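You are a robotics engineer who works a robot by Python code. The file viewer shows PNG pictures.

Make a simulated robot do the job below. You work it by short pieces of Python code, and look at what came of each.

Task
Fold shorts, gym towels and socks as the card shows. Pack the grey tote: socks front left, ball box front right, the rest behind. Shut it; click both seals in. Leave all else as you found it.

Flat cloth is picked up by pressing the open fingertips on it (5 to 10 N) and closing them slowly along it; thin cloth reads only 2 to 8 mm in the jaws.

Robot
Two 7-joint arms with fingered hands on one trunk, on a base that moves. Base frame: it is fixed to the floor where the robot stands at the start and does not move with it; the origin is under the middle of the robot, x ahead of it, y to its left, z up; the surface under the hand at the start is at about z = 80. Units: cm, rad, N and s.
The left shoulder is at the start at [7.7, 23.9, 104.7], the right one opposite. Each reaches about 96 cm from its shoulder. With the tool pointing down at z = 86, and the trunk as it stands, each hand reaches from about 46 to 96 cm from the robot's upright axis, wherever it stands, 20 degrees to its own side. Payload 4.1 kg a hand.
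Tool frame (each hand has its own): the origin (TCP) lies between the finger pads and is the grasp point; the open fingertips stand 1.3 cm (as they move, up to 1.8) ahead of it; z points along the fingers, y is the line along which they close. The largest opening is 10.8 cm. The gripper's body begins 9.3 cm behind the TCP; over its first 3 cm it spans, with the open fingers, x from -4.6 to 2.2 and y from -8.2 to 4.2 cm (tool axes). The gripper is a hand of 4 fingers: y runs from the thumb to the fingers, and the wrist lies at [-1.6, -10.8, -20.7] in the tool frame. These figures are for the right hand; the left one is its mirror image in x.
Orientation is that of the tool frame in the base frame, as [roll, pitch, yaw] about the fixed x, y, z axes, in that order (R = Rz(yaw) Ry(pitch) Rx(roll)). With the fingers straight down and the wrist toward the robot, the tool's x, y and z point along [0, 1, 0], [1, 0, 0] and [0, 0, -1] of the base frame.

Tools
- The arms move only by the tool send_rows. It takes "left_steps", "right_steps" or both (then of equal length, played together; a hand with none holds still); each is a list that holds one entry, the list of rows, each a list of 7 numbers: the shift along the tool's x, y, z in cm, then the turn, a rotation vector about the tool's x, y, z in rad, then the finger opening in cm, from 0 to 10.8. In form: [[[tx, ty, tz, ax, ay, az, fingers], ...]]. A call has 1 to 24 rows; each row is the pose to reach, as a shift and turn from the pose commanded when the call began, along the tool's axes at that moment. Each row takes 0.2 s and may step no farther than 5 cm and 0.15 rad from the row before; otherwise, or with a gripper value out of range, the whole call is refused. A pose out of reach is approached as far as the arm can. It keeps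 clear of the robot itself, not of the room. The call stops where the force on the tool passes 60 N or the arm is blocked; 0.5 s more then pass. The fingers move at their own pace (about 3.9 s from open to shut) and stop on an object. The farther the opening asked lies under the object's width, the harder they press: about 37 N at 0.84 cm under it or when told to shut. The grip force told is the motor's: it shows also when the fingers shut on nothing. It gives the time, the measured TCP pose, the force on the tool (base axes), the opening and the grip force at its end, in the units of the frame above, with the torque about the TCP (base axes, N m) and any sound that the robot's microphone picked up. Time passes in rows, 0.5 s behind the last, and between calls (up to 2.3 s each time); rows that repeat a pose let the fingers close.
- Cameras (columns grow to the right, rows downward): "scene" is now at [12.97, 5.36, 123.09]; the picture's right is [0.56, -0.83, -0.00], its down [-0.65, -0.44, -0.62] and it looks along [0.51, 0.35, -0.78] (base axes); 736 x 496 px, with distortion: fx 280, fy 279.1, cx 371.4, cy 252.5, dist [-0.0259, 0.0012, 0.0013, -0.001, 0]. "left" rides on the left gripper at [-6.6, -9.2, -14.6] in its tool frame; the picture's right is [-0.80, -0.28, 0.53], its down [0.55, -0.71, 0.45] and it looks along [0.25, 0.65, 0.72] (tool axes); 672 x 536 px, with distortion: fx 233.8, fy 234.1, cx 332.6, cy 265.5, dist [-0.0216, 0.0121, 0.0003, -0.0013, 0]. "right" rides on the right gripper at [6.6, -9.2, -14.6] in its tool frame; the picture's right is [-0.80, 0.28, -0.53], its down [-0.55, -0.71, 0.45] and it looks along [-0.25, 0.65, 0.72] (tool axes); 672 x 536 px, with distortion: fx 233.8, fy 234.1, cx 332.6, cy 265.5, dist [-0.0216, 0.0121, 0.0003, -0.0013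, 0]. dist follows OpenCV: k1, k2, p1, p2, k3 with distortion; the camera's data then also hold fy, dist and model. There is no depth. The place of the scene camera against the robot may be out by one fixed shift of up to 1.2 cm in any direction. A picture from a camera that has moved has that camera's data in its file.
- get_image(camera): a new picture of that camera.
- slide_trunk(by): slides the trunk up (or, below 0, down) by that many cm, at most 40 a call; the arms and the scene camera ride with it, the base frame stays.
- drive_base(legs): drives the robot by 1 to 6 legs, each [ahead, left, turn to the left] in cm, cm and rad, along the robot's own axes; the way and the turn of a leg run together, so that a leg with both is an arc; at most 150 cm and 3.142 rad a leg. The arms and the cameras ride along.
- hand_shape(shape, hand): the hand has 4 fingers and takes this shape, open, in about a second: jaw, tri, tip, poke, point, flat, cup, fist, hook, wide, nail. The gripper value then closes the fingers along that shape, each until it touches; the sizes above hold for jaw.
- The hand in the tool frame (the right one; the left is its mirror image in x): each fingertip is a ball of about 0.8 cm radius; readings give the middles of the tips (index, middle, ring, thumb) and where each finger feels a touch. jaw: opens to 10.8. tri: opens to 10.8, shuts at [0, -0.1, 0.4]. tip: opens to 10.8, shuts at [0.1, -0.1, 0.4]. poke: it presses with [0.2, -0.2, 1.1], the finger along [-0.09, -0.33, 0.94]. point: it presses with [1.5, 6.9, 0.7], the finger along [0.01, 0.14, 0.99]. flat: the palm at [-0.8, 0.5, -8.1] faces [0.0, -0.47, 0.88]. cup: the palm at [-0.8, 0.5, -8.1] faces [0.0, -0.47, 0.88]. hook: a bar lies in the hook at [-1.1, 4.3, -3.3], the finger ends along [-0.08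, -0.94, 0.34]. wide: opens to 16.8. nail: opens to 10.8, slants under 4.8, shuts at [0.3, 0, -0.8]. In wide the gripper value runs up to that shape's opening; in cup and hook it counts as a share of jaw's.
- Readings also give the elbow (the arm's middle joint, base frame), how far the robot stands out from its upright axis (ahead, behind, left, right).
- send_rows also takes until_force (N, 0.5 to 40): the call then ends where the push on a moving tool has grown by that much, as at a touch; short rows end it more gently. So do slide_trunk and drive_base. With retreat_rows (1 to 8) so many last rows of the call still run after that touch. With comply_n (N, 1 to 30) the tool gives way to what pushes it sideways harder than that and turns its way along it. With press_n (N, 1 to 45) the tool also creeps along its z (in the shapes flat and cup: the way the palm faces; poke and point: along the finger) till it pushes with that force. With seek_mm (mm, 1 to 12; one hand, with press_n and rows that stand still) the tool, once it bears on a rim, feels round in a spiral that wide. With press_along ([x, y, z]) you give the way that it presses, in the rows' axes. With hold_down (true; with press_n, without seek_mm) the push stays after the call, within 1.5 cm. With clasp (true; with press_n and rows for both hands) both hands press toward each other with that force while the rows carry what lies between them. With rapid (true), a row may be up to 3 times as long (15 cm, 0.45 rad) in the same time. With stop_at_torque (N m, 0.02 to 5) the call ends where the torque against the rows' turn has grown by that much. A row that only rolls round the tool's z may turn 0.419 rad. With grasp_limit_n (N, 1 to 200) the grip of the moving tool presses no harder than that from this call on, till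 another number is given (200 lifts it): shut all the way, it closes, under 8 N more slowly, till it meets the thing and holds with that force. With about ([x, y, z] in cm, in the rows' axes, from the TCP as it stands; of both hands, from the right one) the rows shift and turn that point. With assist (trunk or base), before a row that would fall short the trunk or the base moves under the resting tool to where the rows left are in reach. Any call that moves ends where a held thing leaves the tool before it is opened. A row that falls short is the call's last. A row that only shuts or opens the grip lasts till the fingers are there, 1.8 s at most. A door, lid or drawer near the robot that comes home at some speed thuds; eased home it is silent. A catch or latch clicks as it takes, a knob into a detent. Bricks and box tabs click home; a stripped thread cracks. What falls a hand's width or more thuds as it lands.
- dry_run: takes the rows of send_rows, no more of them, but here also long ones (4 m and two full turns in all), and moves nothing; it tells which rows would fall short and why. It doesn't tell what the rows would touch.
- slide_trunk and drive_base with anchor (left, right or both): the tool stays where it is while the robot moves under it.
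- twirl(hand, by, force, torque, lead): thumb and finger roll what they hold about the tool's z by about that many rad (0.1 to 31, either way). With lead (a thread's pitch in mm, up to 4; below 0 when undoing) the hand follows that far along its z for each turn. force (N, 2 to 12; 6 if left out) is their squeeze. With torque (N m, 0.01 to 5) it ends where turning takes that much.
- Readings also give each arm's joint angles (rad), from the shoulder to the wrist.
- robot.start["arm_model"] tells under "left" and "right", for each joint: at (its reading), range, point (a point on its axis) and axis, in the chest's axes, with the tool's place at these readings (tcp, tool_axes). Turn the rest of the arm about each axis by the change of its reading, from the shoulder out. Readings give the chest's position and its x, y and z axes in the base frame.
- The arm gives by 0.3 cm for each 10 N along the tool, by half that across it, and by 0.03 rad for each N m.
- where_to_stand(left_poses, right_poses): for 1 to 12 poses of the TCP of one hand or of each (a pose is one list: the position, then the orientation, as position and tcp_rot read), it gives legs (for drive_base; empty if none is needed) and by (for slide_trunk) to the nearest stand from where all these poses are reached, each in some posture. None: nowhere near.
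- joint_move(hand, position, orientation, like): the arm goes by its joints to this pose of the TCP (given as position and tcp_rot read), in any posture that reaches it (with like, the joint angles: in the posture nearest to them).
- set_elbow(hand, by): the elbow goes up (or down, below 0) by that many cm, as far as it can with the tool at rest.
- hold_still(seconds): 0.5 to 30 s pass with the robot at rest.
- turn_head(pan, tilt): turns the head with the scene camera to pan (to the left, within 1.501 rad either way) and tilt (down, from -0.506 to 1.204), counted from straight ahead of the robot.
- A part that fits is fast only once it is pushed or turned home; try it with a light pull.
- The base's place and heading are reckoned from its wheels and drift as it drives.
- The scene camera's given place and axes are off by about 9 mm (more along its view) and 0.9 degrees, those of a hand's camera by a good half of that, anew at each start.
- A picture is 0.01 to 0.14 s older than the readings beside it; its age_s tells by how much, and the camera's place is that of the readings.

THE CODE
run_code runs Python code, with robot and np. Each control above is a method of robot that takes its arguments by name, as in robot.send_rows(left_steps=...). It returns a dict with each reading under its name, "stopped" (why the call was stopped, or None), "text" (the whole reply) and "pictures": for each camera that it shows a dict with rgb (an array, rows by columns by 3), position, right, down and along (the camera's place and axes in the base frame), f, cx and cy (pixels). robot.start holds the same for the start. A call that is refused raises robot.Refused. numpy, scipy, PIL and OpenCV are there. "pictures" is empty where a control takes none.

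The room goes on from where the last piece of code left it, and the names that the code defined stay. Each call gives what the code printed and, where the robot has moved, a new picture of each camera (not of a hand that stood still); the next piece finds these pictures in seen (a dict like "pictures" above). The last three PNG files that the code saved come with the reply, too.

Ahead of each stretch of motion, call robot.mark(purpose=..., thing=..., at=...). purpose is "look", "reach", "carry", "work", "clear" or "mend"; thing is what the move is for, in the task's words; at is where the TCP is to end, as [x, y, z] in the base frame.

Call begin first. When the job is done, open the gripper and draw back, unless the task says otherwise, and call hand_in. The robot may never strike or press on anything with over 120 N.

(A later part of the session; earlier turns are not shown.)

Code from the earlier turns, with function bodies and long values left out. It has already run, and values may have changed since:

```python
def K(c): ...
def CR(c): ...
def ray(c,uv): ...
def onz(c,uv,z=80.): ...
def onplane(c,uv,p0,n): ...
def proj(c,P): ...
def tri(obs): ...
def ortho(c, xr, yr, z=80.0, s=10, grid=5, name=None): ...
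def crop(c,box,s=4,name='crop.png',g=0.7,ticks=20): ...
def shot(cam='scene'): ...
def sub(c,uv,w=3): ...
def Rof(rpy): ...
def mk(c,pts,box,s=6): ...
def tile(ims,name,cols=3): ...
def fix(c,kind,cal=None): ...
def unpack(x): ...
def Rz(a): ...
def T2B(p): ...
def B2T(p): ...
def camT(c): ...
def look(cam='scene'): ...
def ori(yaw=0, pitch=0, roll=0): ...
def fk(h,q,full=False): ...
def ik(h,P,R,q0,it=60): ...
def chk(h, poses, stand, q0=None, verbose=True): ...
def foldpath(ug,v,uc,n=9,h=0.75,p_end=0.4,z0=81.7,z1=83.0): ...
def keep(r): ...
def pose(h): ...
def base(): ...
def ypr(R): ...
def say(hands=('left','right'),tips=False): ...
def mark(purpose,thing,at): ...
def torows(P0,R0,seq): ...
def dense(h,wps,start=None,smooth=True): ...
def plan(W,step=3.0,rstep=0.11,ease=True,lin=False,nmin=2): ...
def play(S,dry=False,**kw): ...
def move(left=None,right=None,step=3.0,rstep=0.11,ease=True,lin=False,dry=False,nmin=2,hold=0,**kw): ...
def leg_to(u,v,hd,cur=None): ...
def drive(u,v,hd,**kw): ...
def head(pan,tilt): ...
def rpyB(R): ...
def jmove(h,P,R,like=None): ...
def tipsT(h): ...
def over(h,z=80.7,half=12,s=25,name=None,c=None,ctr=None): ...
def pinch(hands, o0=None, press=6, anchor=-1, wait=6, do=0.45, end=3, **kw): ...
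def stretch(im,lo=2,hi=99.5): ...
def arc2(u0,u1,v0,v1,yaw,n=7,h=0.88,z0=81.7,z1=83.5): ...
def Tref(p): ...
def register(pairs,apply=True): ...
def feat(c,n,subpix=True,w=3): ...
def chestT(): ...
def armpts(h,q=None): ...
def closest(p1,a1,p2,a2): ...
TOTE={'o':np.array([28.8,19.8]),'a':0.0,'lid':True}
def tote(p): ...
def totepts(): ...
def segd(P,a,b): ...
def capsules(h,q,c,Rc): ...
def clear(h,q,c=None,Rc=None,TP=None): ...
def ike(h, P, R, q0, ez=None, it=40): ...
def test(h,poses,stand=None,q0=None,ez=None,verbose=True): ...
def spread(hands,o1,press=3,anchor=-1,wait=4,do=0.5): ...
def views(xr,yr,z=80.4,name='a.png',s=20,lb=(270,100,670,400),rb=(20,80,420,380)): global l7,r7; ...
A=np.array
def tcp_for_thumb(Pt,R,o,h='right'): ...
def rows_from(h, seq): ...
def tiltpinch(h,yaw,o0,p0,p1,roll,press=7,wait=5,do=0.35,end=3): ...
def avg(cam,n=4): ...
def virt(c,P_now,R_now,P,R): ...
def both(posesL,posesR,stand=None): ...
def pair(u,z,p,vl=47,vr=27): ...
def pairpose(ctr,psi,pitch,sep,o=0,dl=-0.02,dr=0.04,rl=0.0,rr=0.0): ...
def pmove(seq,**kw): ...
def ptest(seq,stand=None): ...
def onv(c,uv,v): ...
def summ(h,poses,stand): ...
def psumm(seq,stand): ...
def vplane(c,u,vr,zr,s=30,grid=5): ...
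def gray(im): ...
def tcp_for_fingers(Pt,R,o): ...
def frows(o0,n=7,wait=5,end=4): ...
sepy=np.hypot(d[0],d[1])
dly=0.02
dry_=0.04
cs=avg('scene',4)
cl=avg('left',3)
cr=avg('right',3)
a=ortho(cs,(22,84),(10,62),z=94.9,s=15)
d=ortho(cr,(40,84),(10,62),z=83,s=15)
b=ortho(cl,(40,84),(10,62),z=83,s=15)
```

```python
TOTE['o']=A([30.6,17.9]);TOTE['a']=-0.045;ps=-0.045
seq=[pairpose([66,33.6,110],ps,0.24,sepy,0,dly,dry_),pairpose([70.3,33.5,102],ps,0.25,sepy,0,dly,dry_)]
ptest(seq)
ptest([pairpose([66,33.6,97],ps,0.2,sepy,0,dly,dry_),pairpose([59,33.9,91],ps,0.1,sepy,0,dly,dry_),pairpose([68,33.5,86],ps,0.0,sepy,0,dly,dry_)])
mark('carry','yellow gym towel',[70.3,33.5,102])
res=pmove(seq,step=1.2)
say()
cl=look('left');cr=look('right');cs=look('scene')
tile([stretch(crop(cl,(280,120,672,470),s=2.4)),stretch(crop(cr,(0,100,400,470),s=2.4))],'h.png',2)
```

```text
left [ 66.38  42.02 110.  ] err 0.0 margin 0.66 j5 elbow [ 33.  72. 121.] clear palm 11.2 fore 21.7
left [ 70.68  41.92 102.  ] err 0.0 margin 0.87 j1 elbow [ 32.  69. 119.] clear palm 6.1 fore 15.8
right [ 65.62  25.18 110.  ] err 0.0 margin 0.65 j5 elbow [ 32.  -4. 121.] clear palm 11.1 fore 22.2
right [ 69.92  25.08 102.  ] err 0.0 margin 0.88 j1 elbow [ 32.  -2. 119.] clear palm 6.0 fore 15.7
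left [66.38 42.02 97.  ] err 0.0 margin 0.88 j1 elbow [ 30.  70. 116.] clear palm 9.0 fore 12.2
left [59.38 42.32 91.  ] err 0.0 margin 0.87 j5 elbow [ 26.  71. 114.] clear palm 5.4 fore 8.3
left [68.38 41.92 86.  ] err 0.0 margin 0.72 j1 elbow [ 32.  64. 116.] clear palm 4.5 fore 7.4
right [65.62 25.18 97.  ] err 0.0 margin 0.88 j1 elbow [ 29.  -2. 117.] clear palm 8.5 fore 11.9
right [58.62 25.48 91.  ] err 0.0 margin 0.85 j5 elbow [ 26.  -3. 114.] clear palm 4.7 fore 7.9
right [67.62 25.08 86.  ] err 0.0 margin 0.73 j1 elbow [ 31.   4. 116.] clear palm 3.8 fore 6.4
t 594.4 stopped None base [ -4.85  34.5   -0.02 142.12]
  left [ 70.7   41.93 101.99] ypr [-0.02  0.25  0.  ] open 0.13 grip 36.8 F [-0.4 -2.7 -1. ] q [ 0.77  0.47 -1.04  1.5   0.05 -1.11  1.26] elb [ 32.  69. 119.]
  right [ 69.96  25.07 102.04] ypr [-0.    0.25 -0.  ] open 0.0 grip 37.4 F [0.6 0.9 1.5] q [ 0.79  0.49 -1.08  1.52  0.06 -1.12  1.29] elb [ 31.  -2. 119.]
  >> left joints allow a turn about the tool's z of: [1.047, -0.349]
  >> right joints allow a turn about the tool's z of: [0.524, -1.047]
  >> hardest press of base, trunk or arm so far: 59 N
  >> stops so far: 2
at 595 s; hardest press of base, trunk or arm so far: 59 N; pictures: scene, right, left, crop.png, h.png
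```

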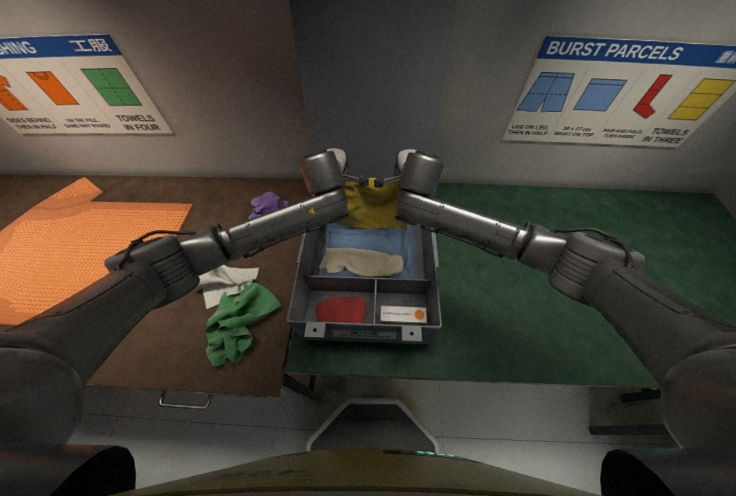

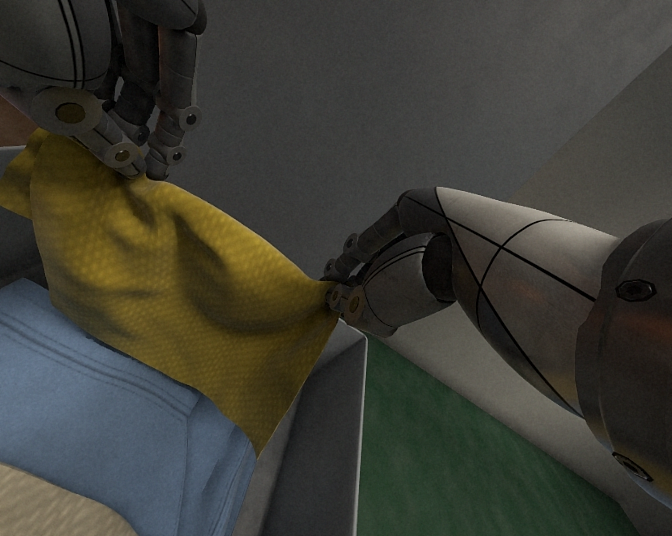

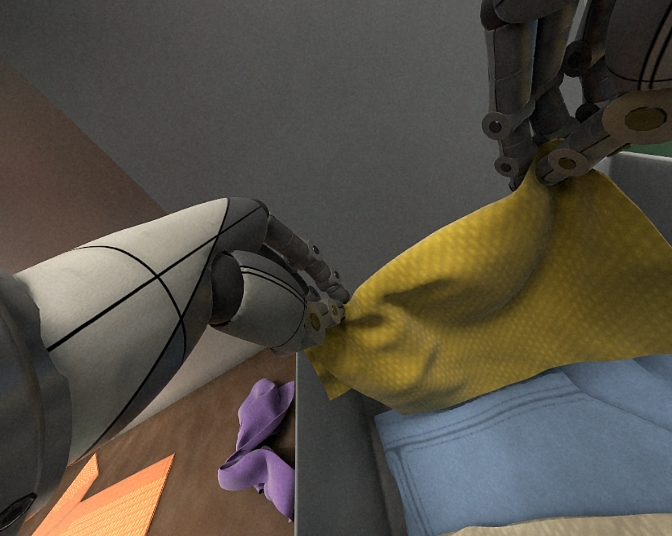

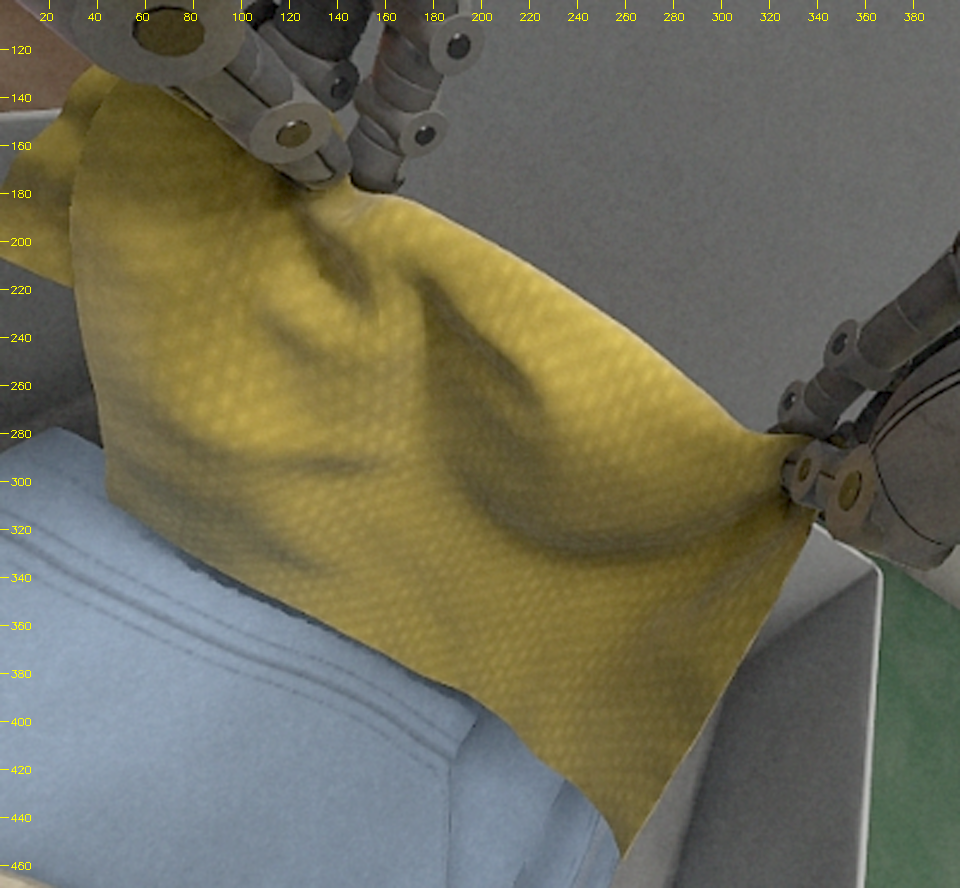

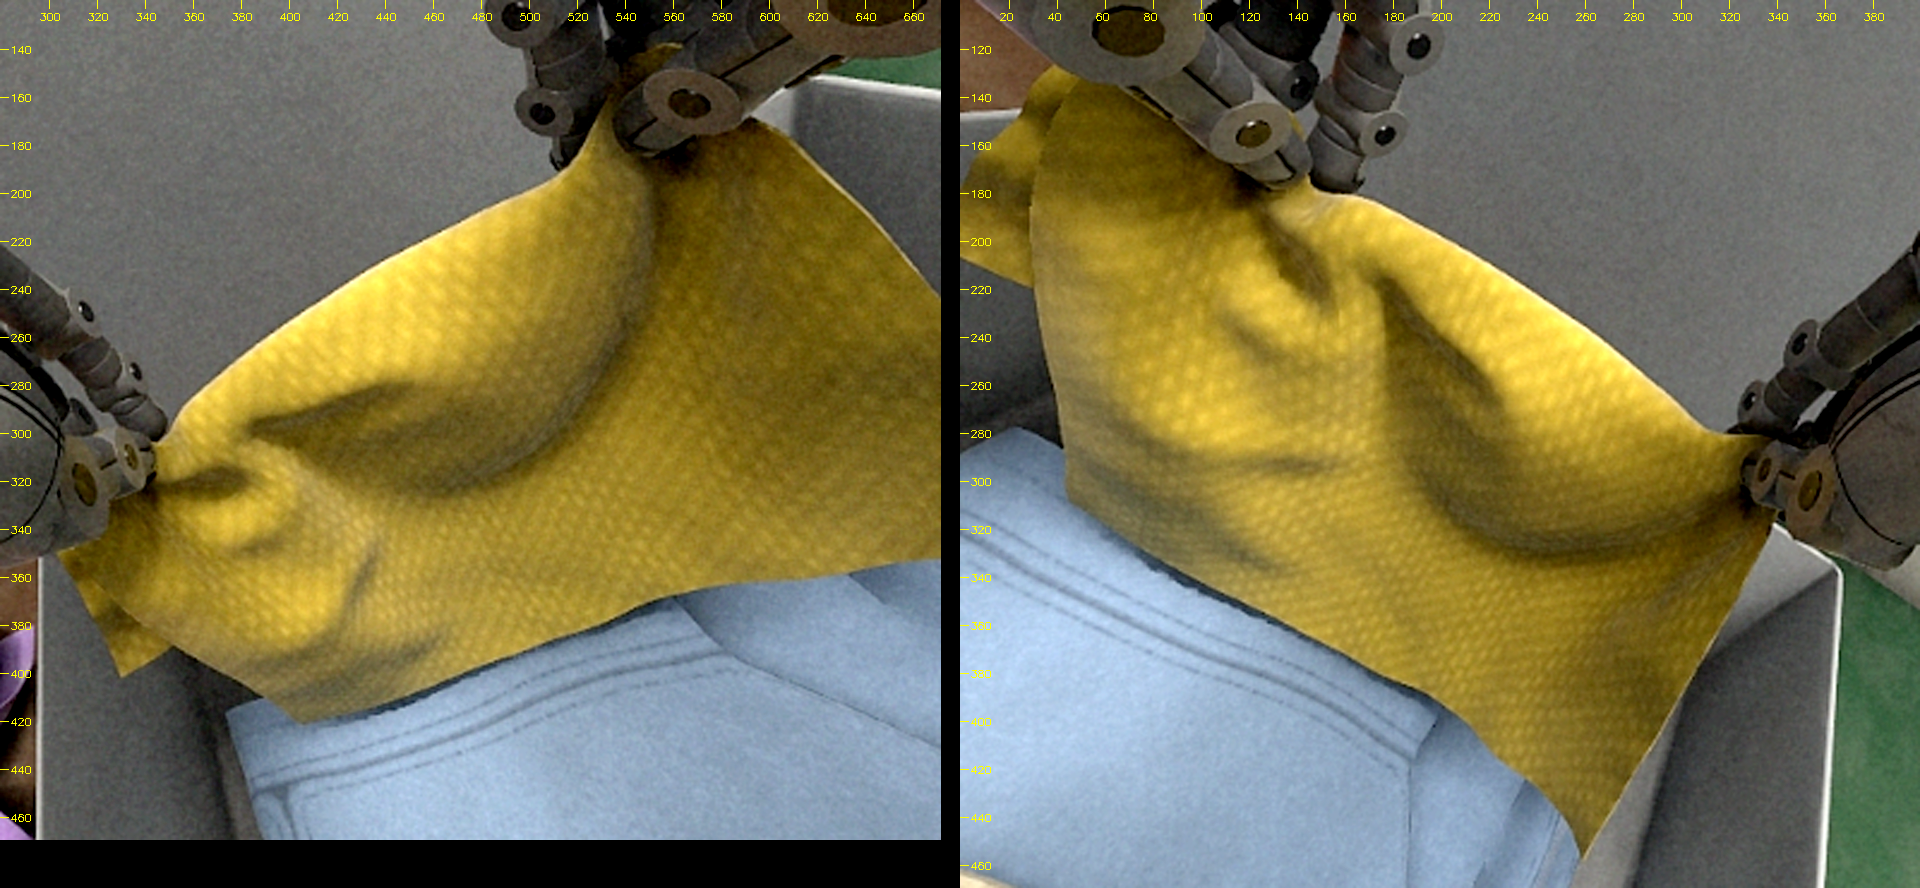

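```python
R1=(A([69.3,24.9,101.0]),ori(0.42,0.3,0),0)
test('right',[R1[:2]])
mark('carry','yellow gym towel',R1[0])
res=move(right=[R1],step=1.0,rstep=0.06)
say()
cl=look('left');cr=look('right');cs=look('scene')
tile([stretch(crop(cl,(280,120,672,470),s=2.4)),stretch(crop(cr,(0,100,400,470),s=2.4))],'h.png',2)
```

```text
right [ 69.3  24.9 101. ] err 0.0 margin 0.99 j3 elbow [ 31.  -7. 122.] clear palm 6.1 fore 13.6
t 597.2 stopped None base [ -4.85  34.5   -0.02 142.12]
  left [ 70.69  41.89 102.  ] ypr [-0.02  0.25  0.  ] open 0.13 grip 37.2 F [-0.5 -2.8 -1. ] q [ 0.77  0.47 -1.04  1.5   0.05 -1.11  1.26] elb [ 32.  69. 119.]
  right [ 69.26  24.9  100.98] ypr [0.42 0.3  0.01] open 0.0 grip 36.4 F [-0.3 -0.1  0.4] q [ 0.78  0.64 -1.15  1.54  0.2  -0.67  1.04] elb [ 30.  -7. 121.]
  >> right joints allow a turn about the tool's z of: [1.047, -1.92]
  >> hardest press of base, trunk or arm so far: 59 N
  >> stops so far: 2
at 597 s; hardest press of base, trunk or arm so far: 59 N; pictures: scene, right, crop.png, h.png
```

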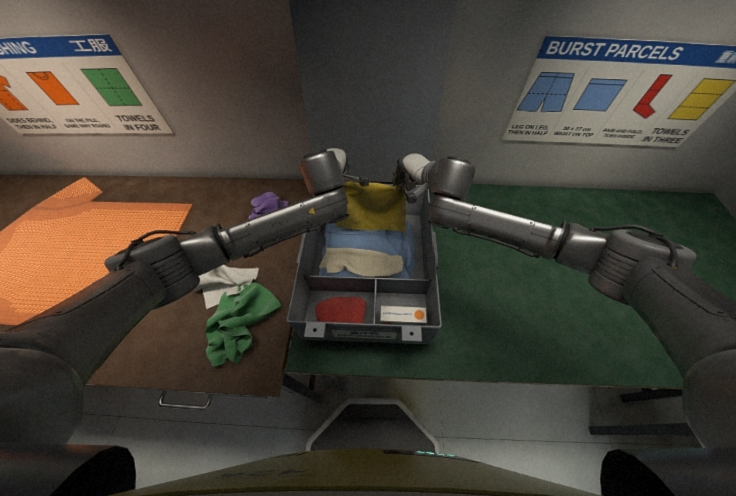

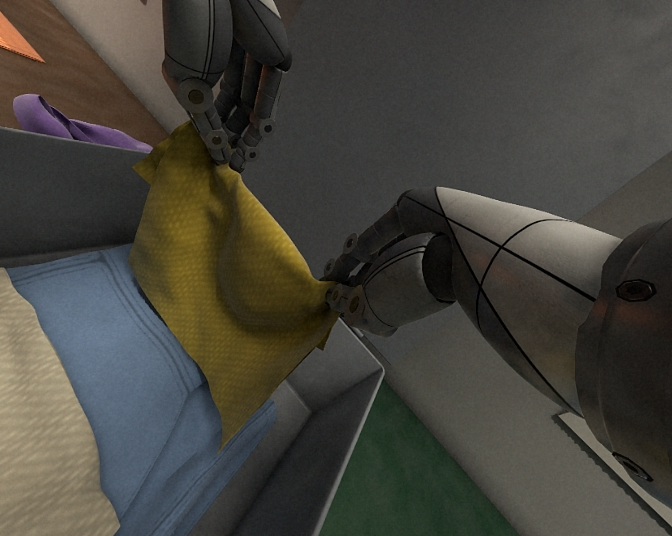

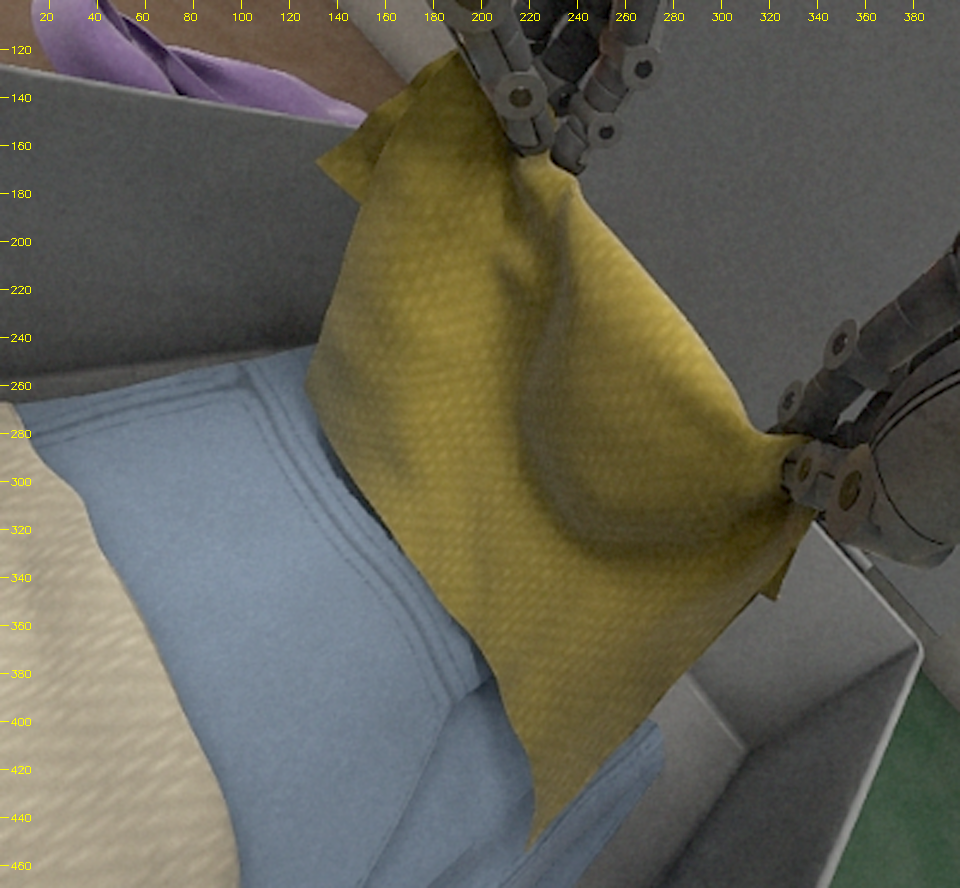

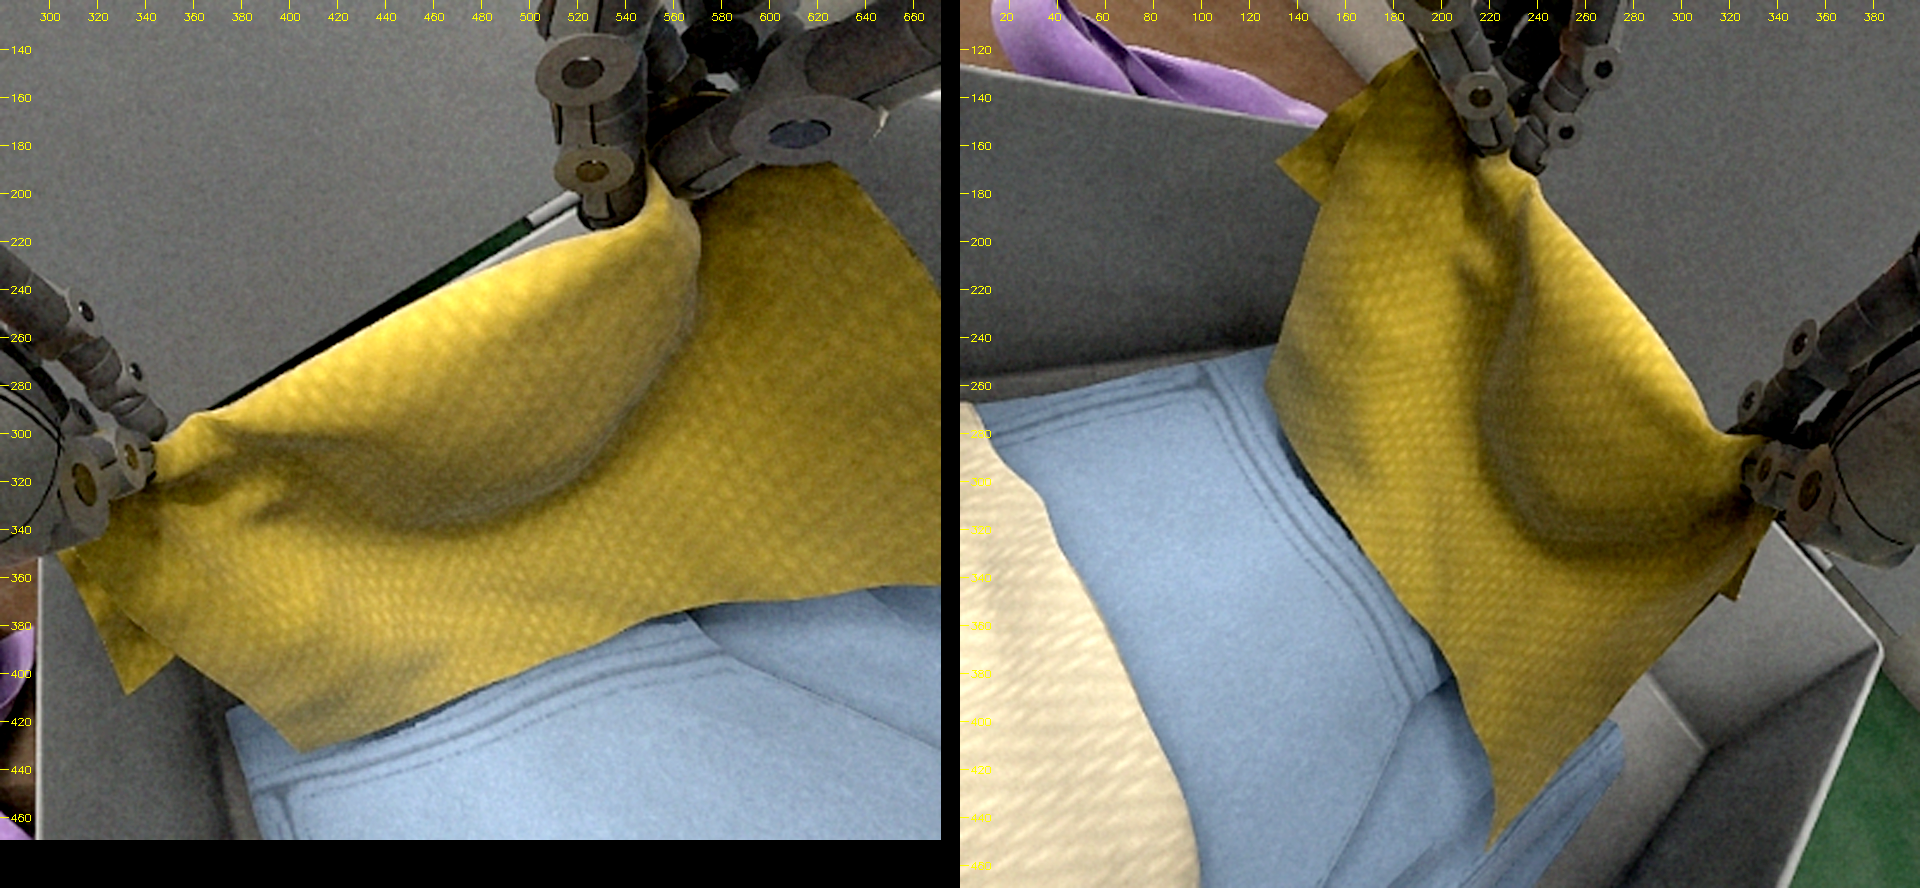

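```python
print(tri([(cr,(220,453)),(cs,(404,229))]))
Ls=[(A([70.4,41.9,100.0]),ori(-0.02,0.25,0),0),(A([65.5,42.1,97.3]),ori(-0.02,0.25,0),0)]
Rs=[(A([69.0,24.8,98.3]),ori(0.42,0.3,0),0),(A([64.0,25.1,95.6]),ori(0.42,0.3,0),0)]
test('right',[x[:2] for x in Rs])
mark('carry','yellow gym towel',[64.7,33.6,96.5])
res=move(left=Ls,right=Rs,step=0.9)
say()
cl=look('left');cr=look('right');cs=look('scene')
tile([stretch(crop(cl,(280,120,672,470),s=2.4)),stretch(crop(cr,(0,100,400,470),s=2.4))],'h.png',2)
```

```text
(array([61.33, 23.59, 91.45]), [0.3769875720681947, 0.376987572068192])
right [69.  24.8 98.3] err 0.0 margin 1.00 j1 elbow [ 30.  -6. 120.] clear palm 6.2 fore 10.9
right [64.  25.1 95.6] err 0.0 margin 0.95 j3 elbow [ 26.  -7. 117.] clear palm 6.9 fore 8.1
t 601.2 stopped None base [ -4.85  34.5   -0.02 142.06]
  left [65.56 42.09 97.28] ypr [-0.02  0.25 -0.01] open 0.13 grip 36.8 F [ 0.5 -2.7 -1.2] q [ 0.65  0.48 -1.08  1.57 -0.07 -1.11  1.33] elb [ 28.  70. 116.]
  right [63.9  25.09 95.56] ypr [ 0.42  0.3  -0.  ] open 0.0 grip 37.1 F [-0.1  1.8  0.4] q [ 0.63  0.62 -1.13  1.58  0.02 -0.67  1.08] elb [ 26.  -7. 117.]
  >> left joints allow a turn about the tool's z of: [2.967, -2.443]
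  >> right joints allow a turn about the tool's z of: [1.222, -4.538]
  >> hardest press of base, trunk or arm so far: 59 N
  >> stops so far: 2
at 601 s; hardest press of base, trunk or arm so far: 59 N; pictures: scene, right, left, crop.png, h.png
```

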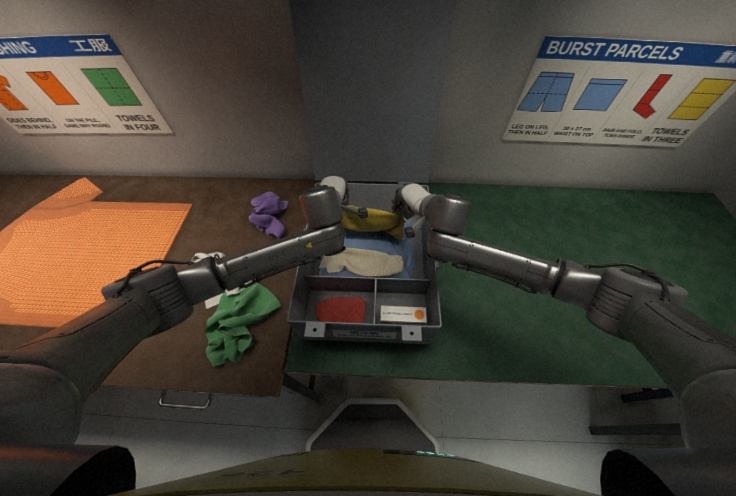

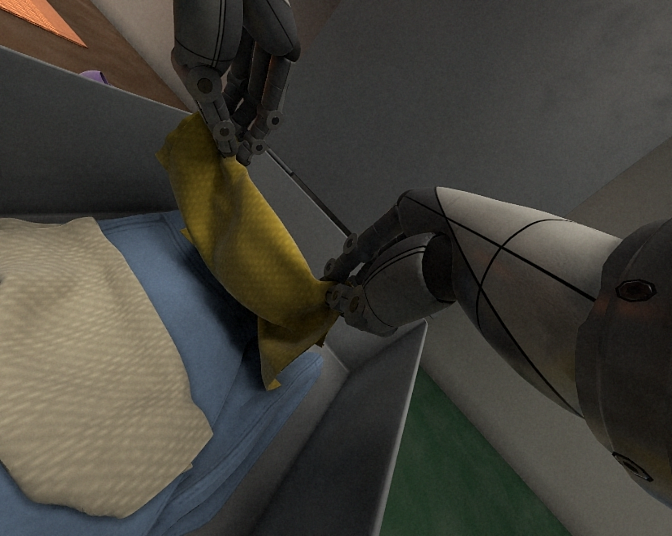

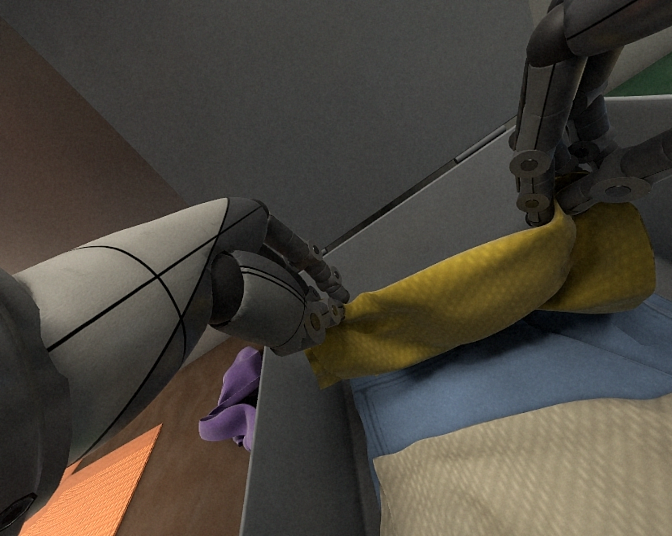

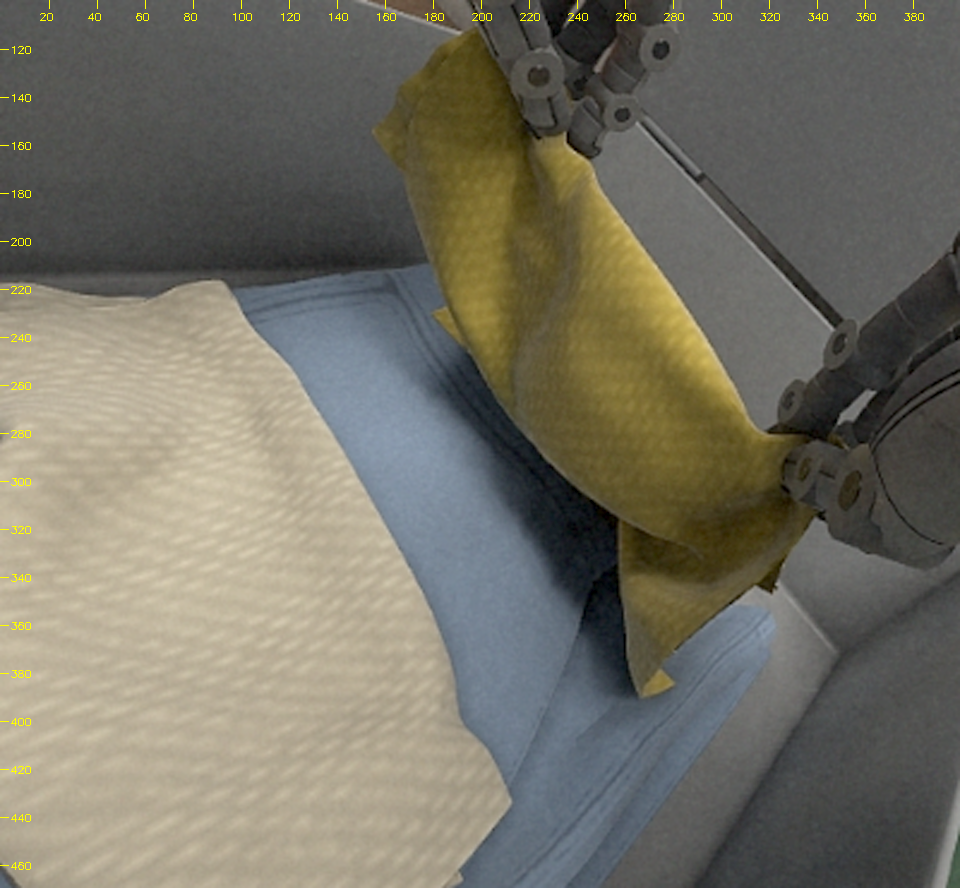

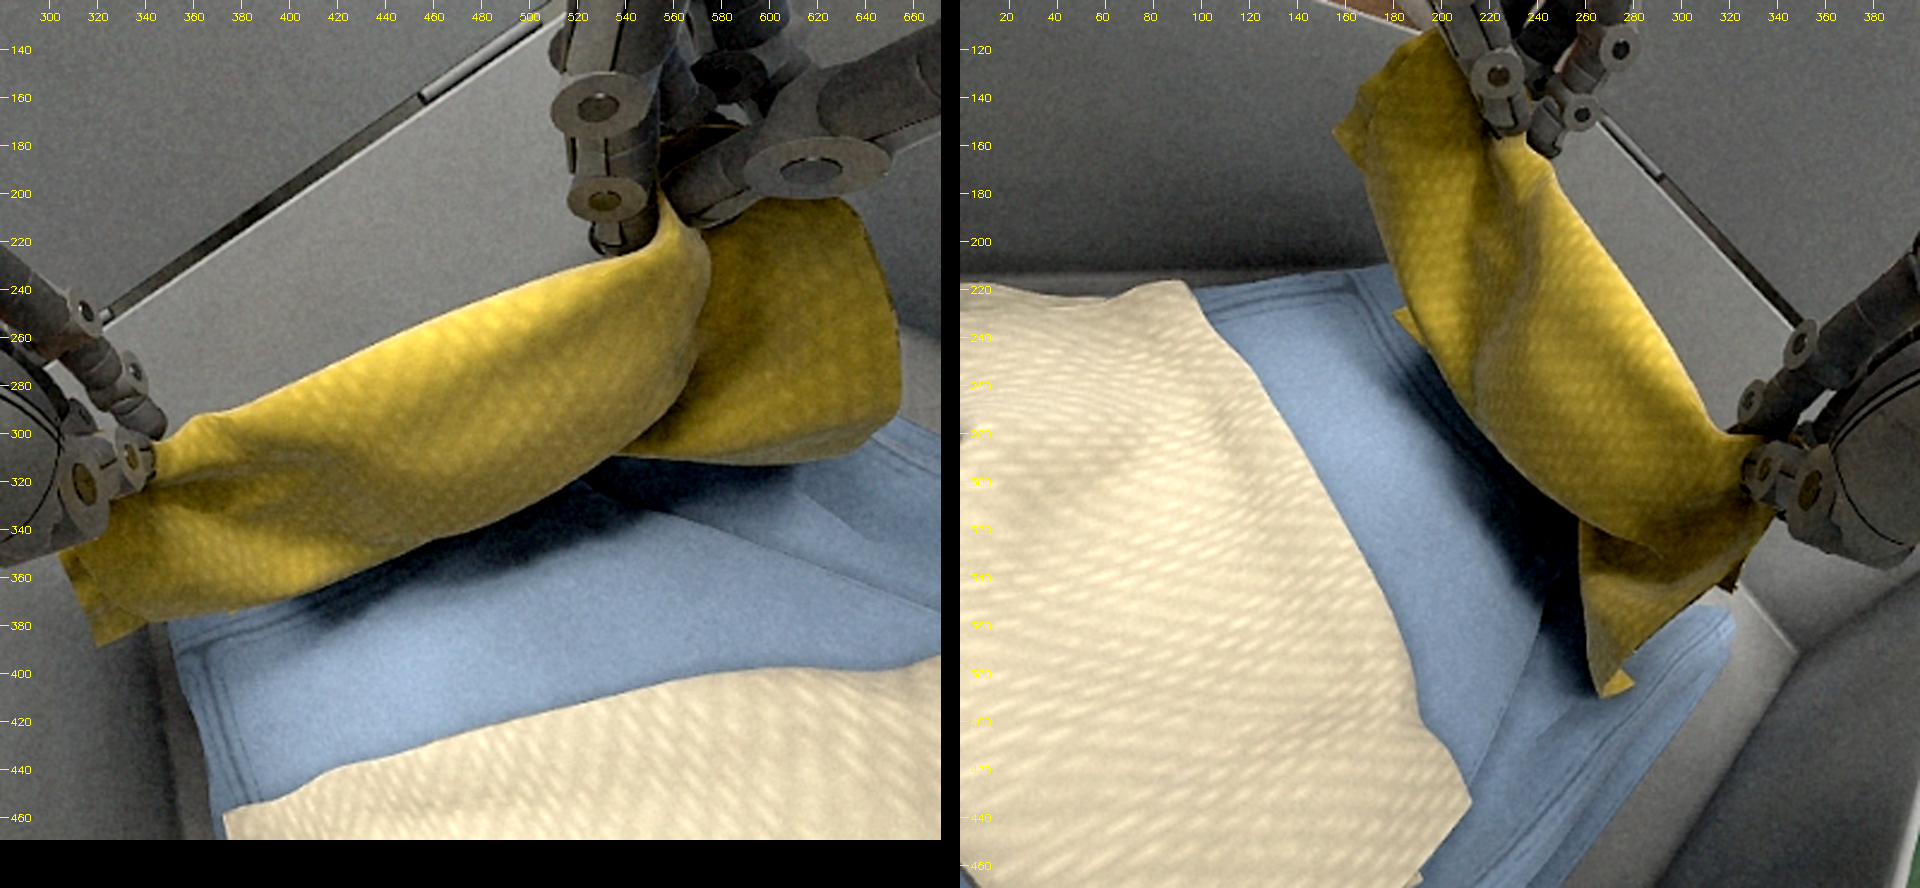

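```python
Ls=[(A([61.0,42.3,94.8]),ori(-0.02,0.22,0),0),(A([56.0,42.5,91.0]),ori(-0.02,0.15,0),0)]
Rs=[(A([59.5,25.3,93.3]),ori(0.40,0.25,0),0),(A([54.5,25.5,90.5]),ori(0.36,0.15,0),0)]
test('right',[x[:2] for x in Rs]);test('left',[x[:2] for x in Ls])
mark('carry','yellow gym towel',[55.3,34,90.8])
res=move(left=Ls,right=Rs,step=1.0)
say()
cl=look('left');cr=look('right');cs=look('scene')
tile([stretch(crop(cl,(280,120,672,470),s=2.4)),stretch(crop(cr,(0,100,400,470),s=2.4))],'h.png',2)
```

```text
right [59.5 25.3 93.3] err 0.0 margin 0.86 j3 elbow [ 24.  -8. 115.] clear palm 5.4 fore 6.8
right [54.5 25.5 90.5] err 0.0 margin 0.79 j3 elbow [ 22.  -8. 114.] clear palm 4.0 fore 6.0
left [61.  42.3 94.8] err 0.0 margin 0.86 j5 elbow [ 26.  71. 114.] clear palm 7.4 fore 9.5
left [56.  42.5 91. ] err 0.0 margin 0.83 j3 elbow [ 23.  72. 112.] clear palm 5.4 fore 7.1
t 605.3 stopped None base [ -4.85  34.5   -0.02 142.14]
  left [55.93 42.58 91.08] ypr [-0.02  0.15  0.  ] open 0.13 grip 37.3 F [ 0.4 -2.2 -0.5] q [ 0.48  0.5  -1.13  1.7  -0.14 -1.18  1.36] elb [ 23.  72. 112.]
  right [54.62 25.41 90.53] ypr [0.36 0.15 0.  ] open 0.0 grip 37.1 F [0.4 1.5 1. ] q [ 0.51  0.61 -1.18  1.73 -0.02 -0.87  1.12] elb [ 22.  -8. 114.]
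  >> left joints allow a turn about the tool's z of: [6.283, -0.873]
  >> right joints allow a turn about the tool's z of: [1.047, -5.934]
  >> hardest press of base, trunk or arm so far: 59 N
  >> stops so far: 2
at 605 s; hardest press of base, trunk or arm so far: 59 N; pictures: scene, right, left, crop.png, h.png
```

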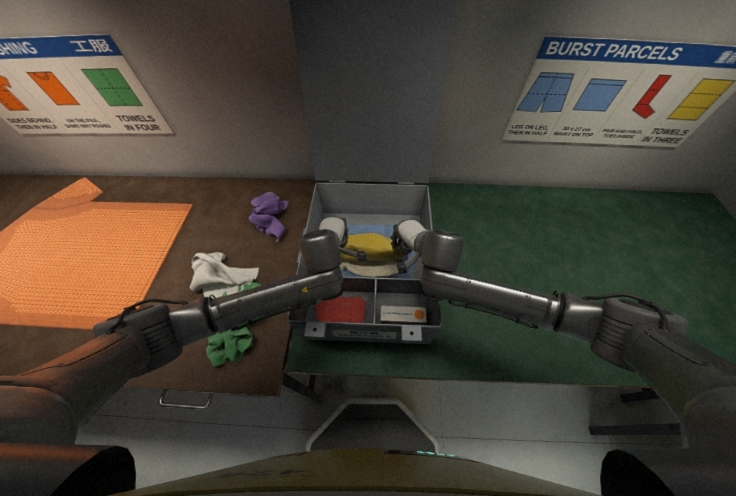

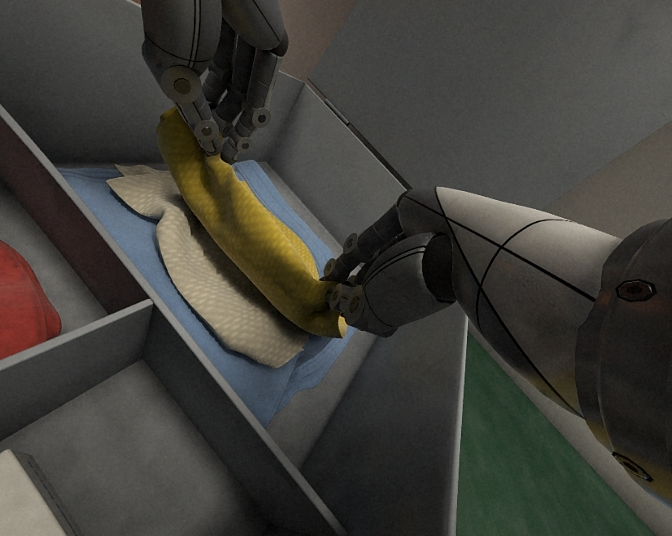

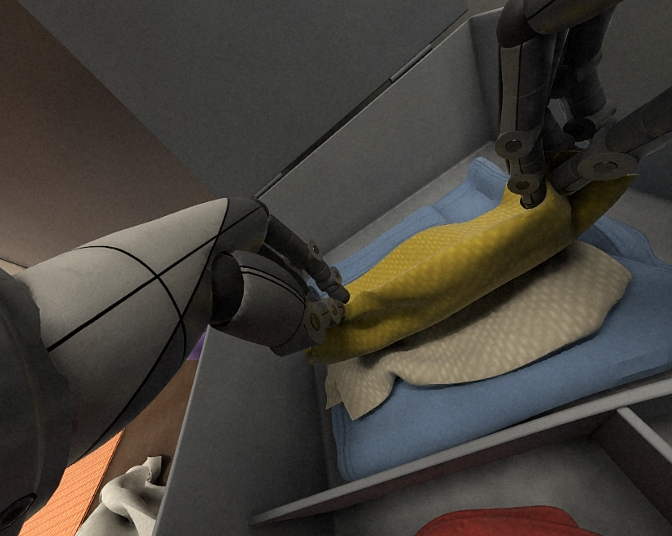

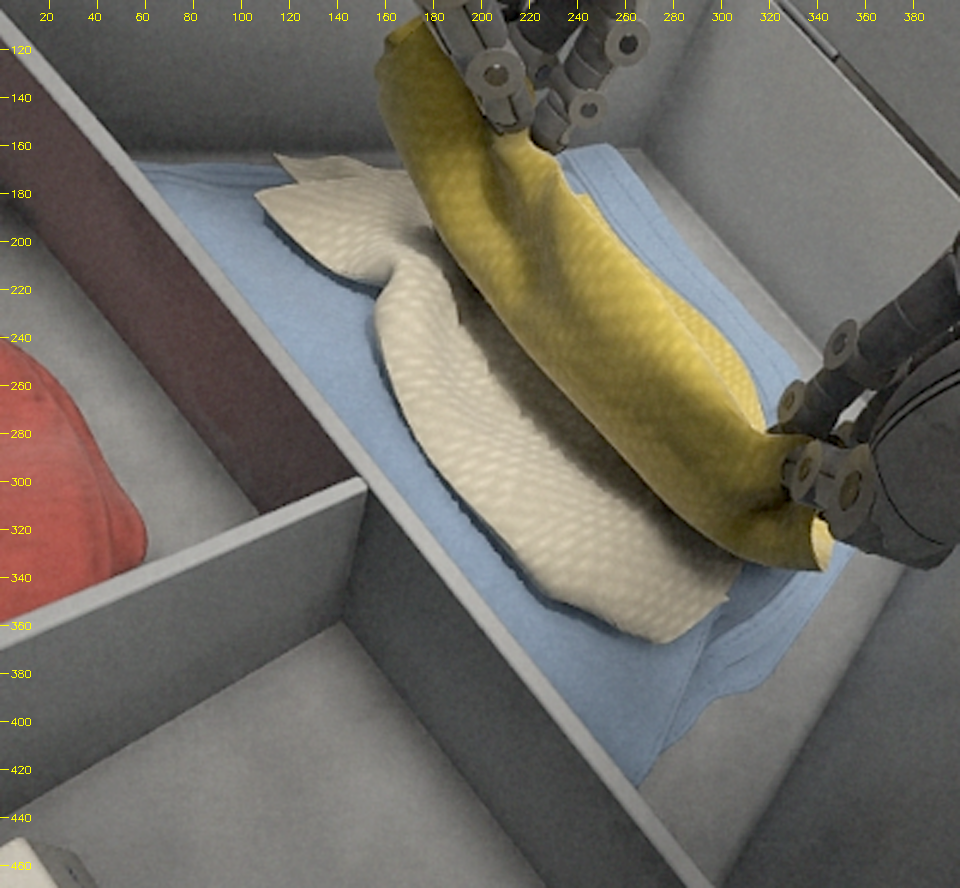

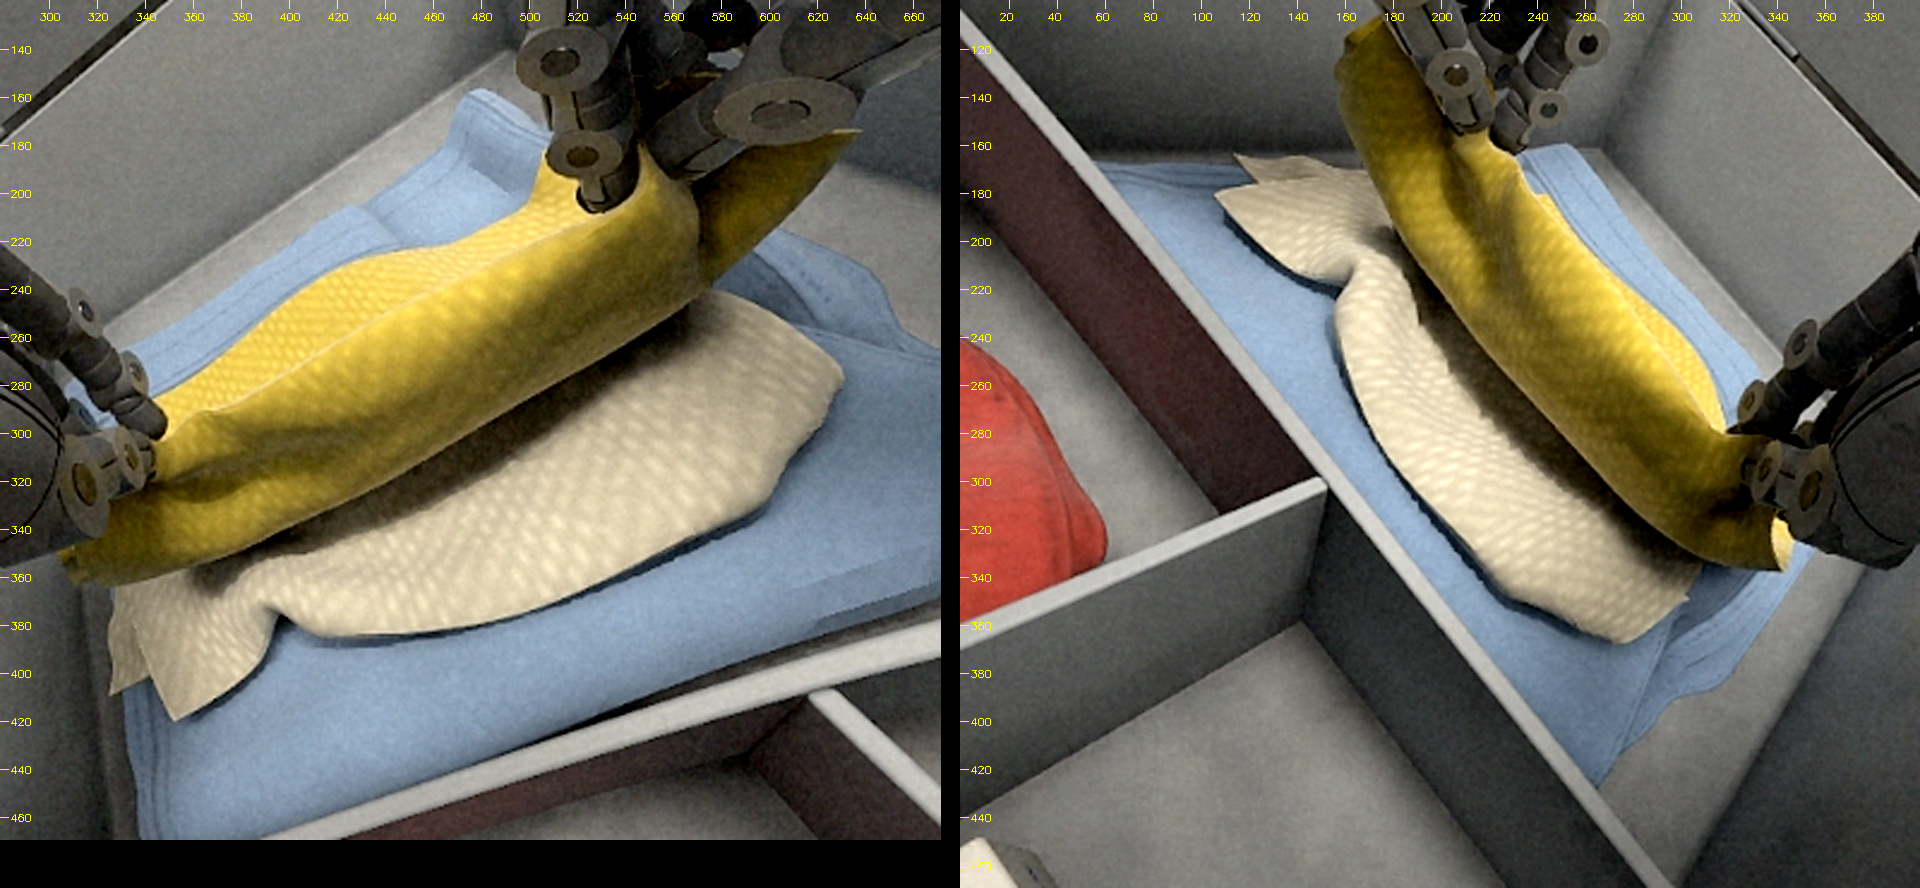

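```python
cl=avg('left',3);cr=avg('right',3);cs=avg('scene',6)
a=ortho(cl,(46,76),(16,54),z=83.0,s=22);b=ortho(cr,(46,76),(16,54),z=83.0,s=22);s_=ortho(cs,(46,76),(16,54),z=83.0,s=22)
tile([stretch(a),stretch(b),stretch(s_)],'o.png',2)
```

```text
at 605 s; hardest press of base, trunk or arm so far: 59 N; pictures: o.png
```

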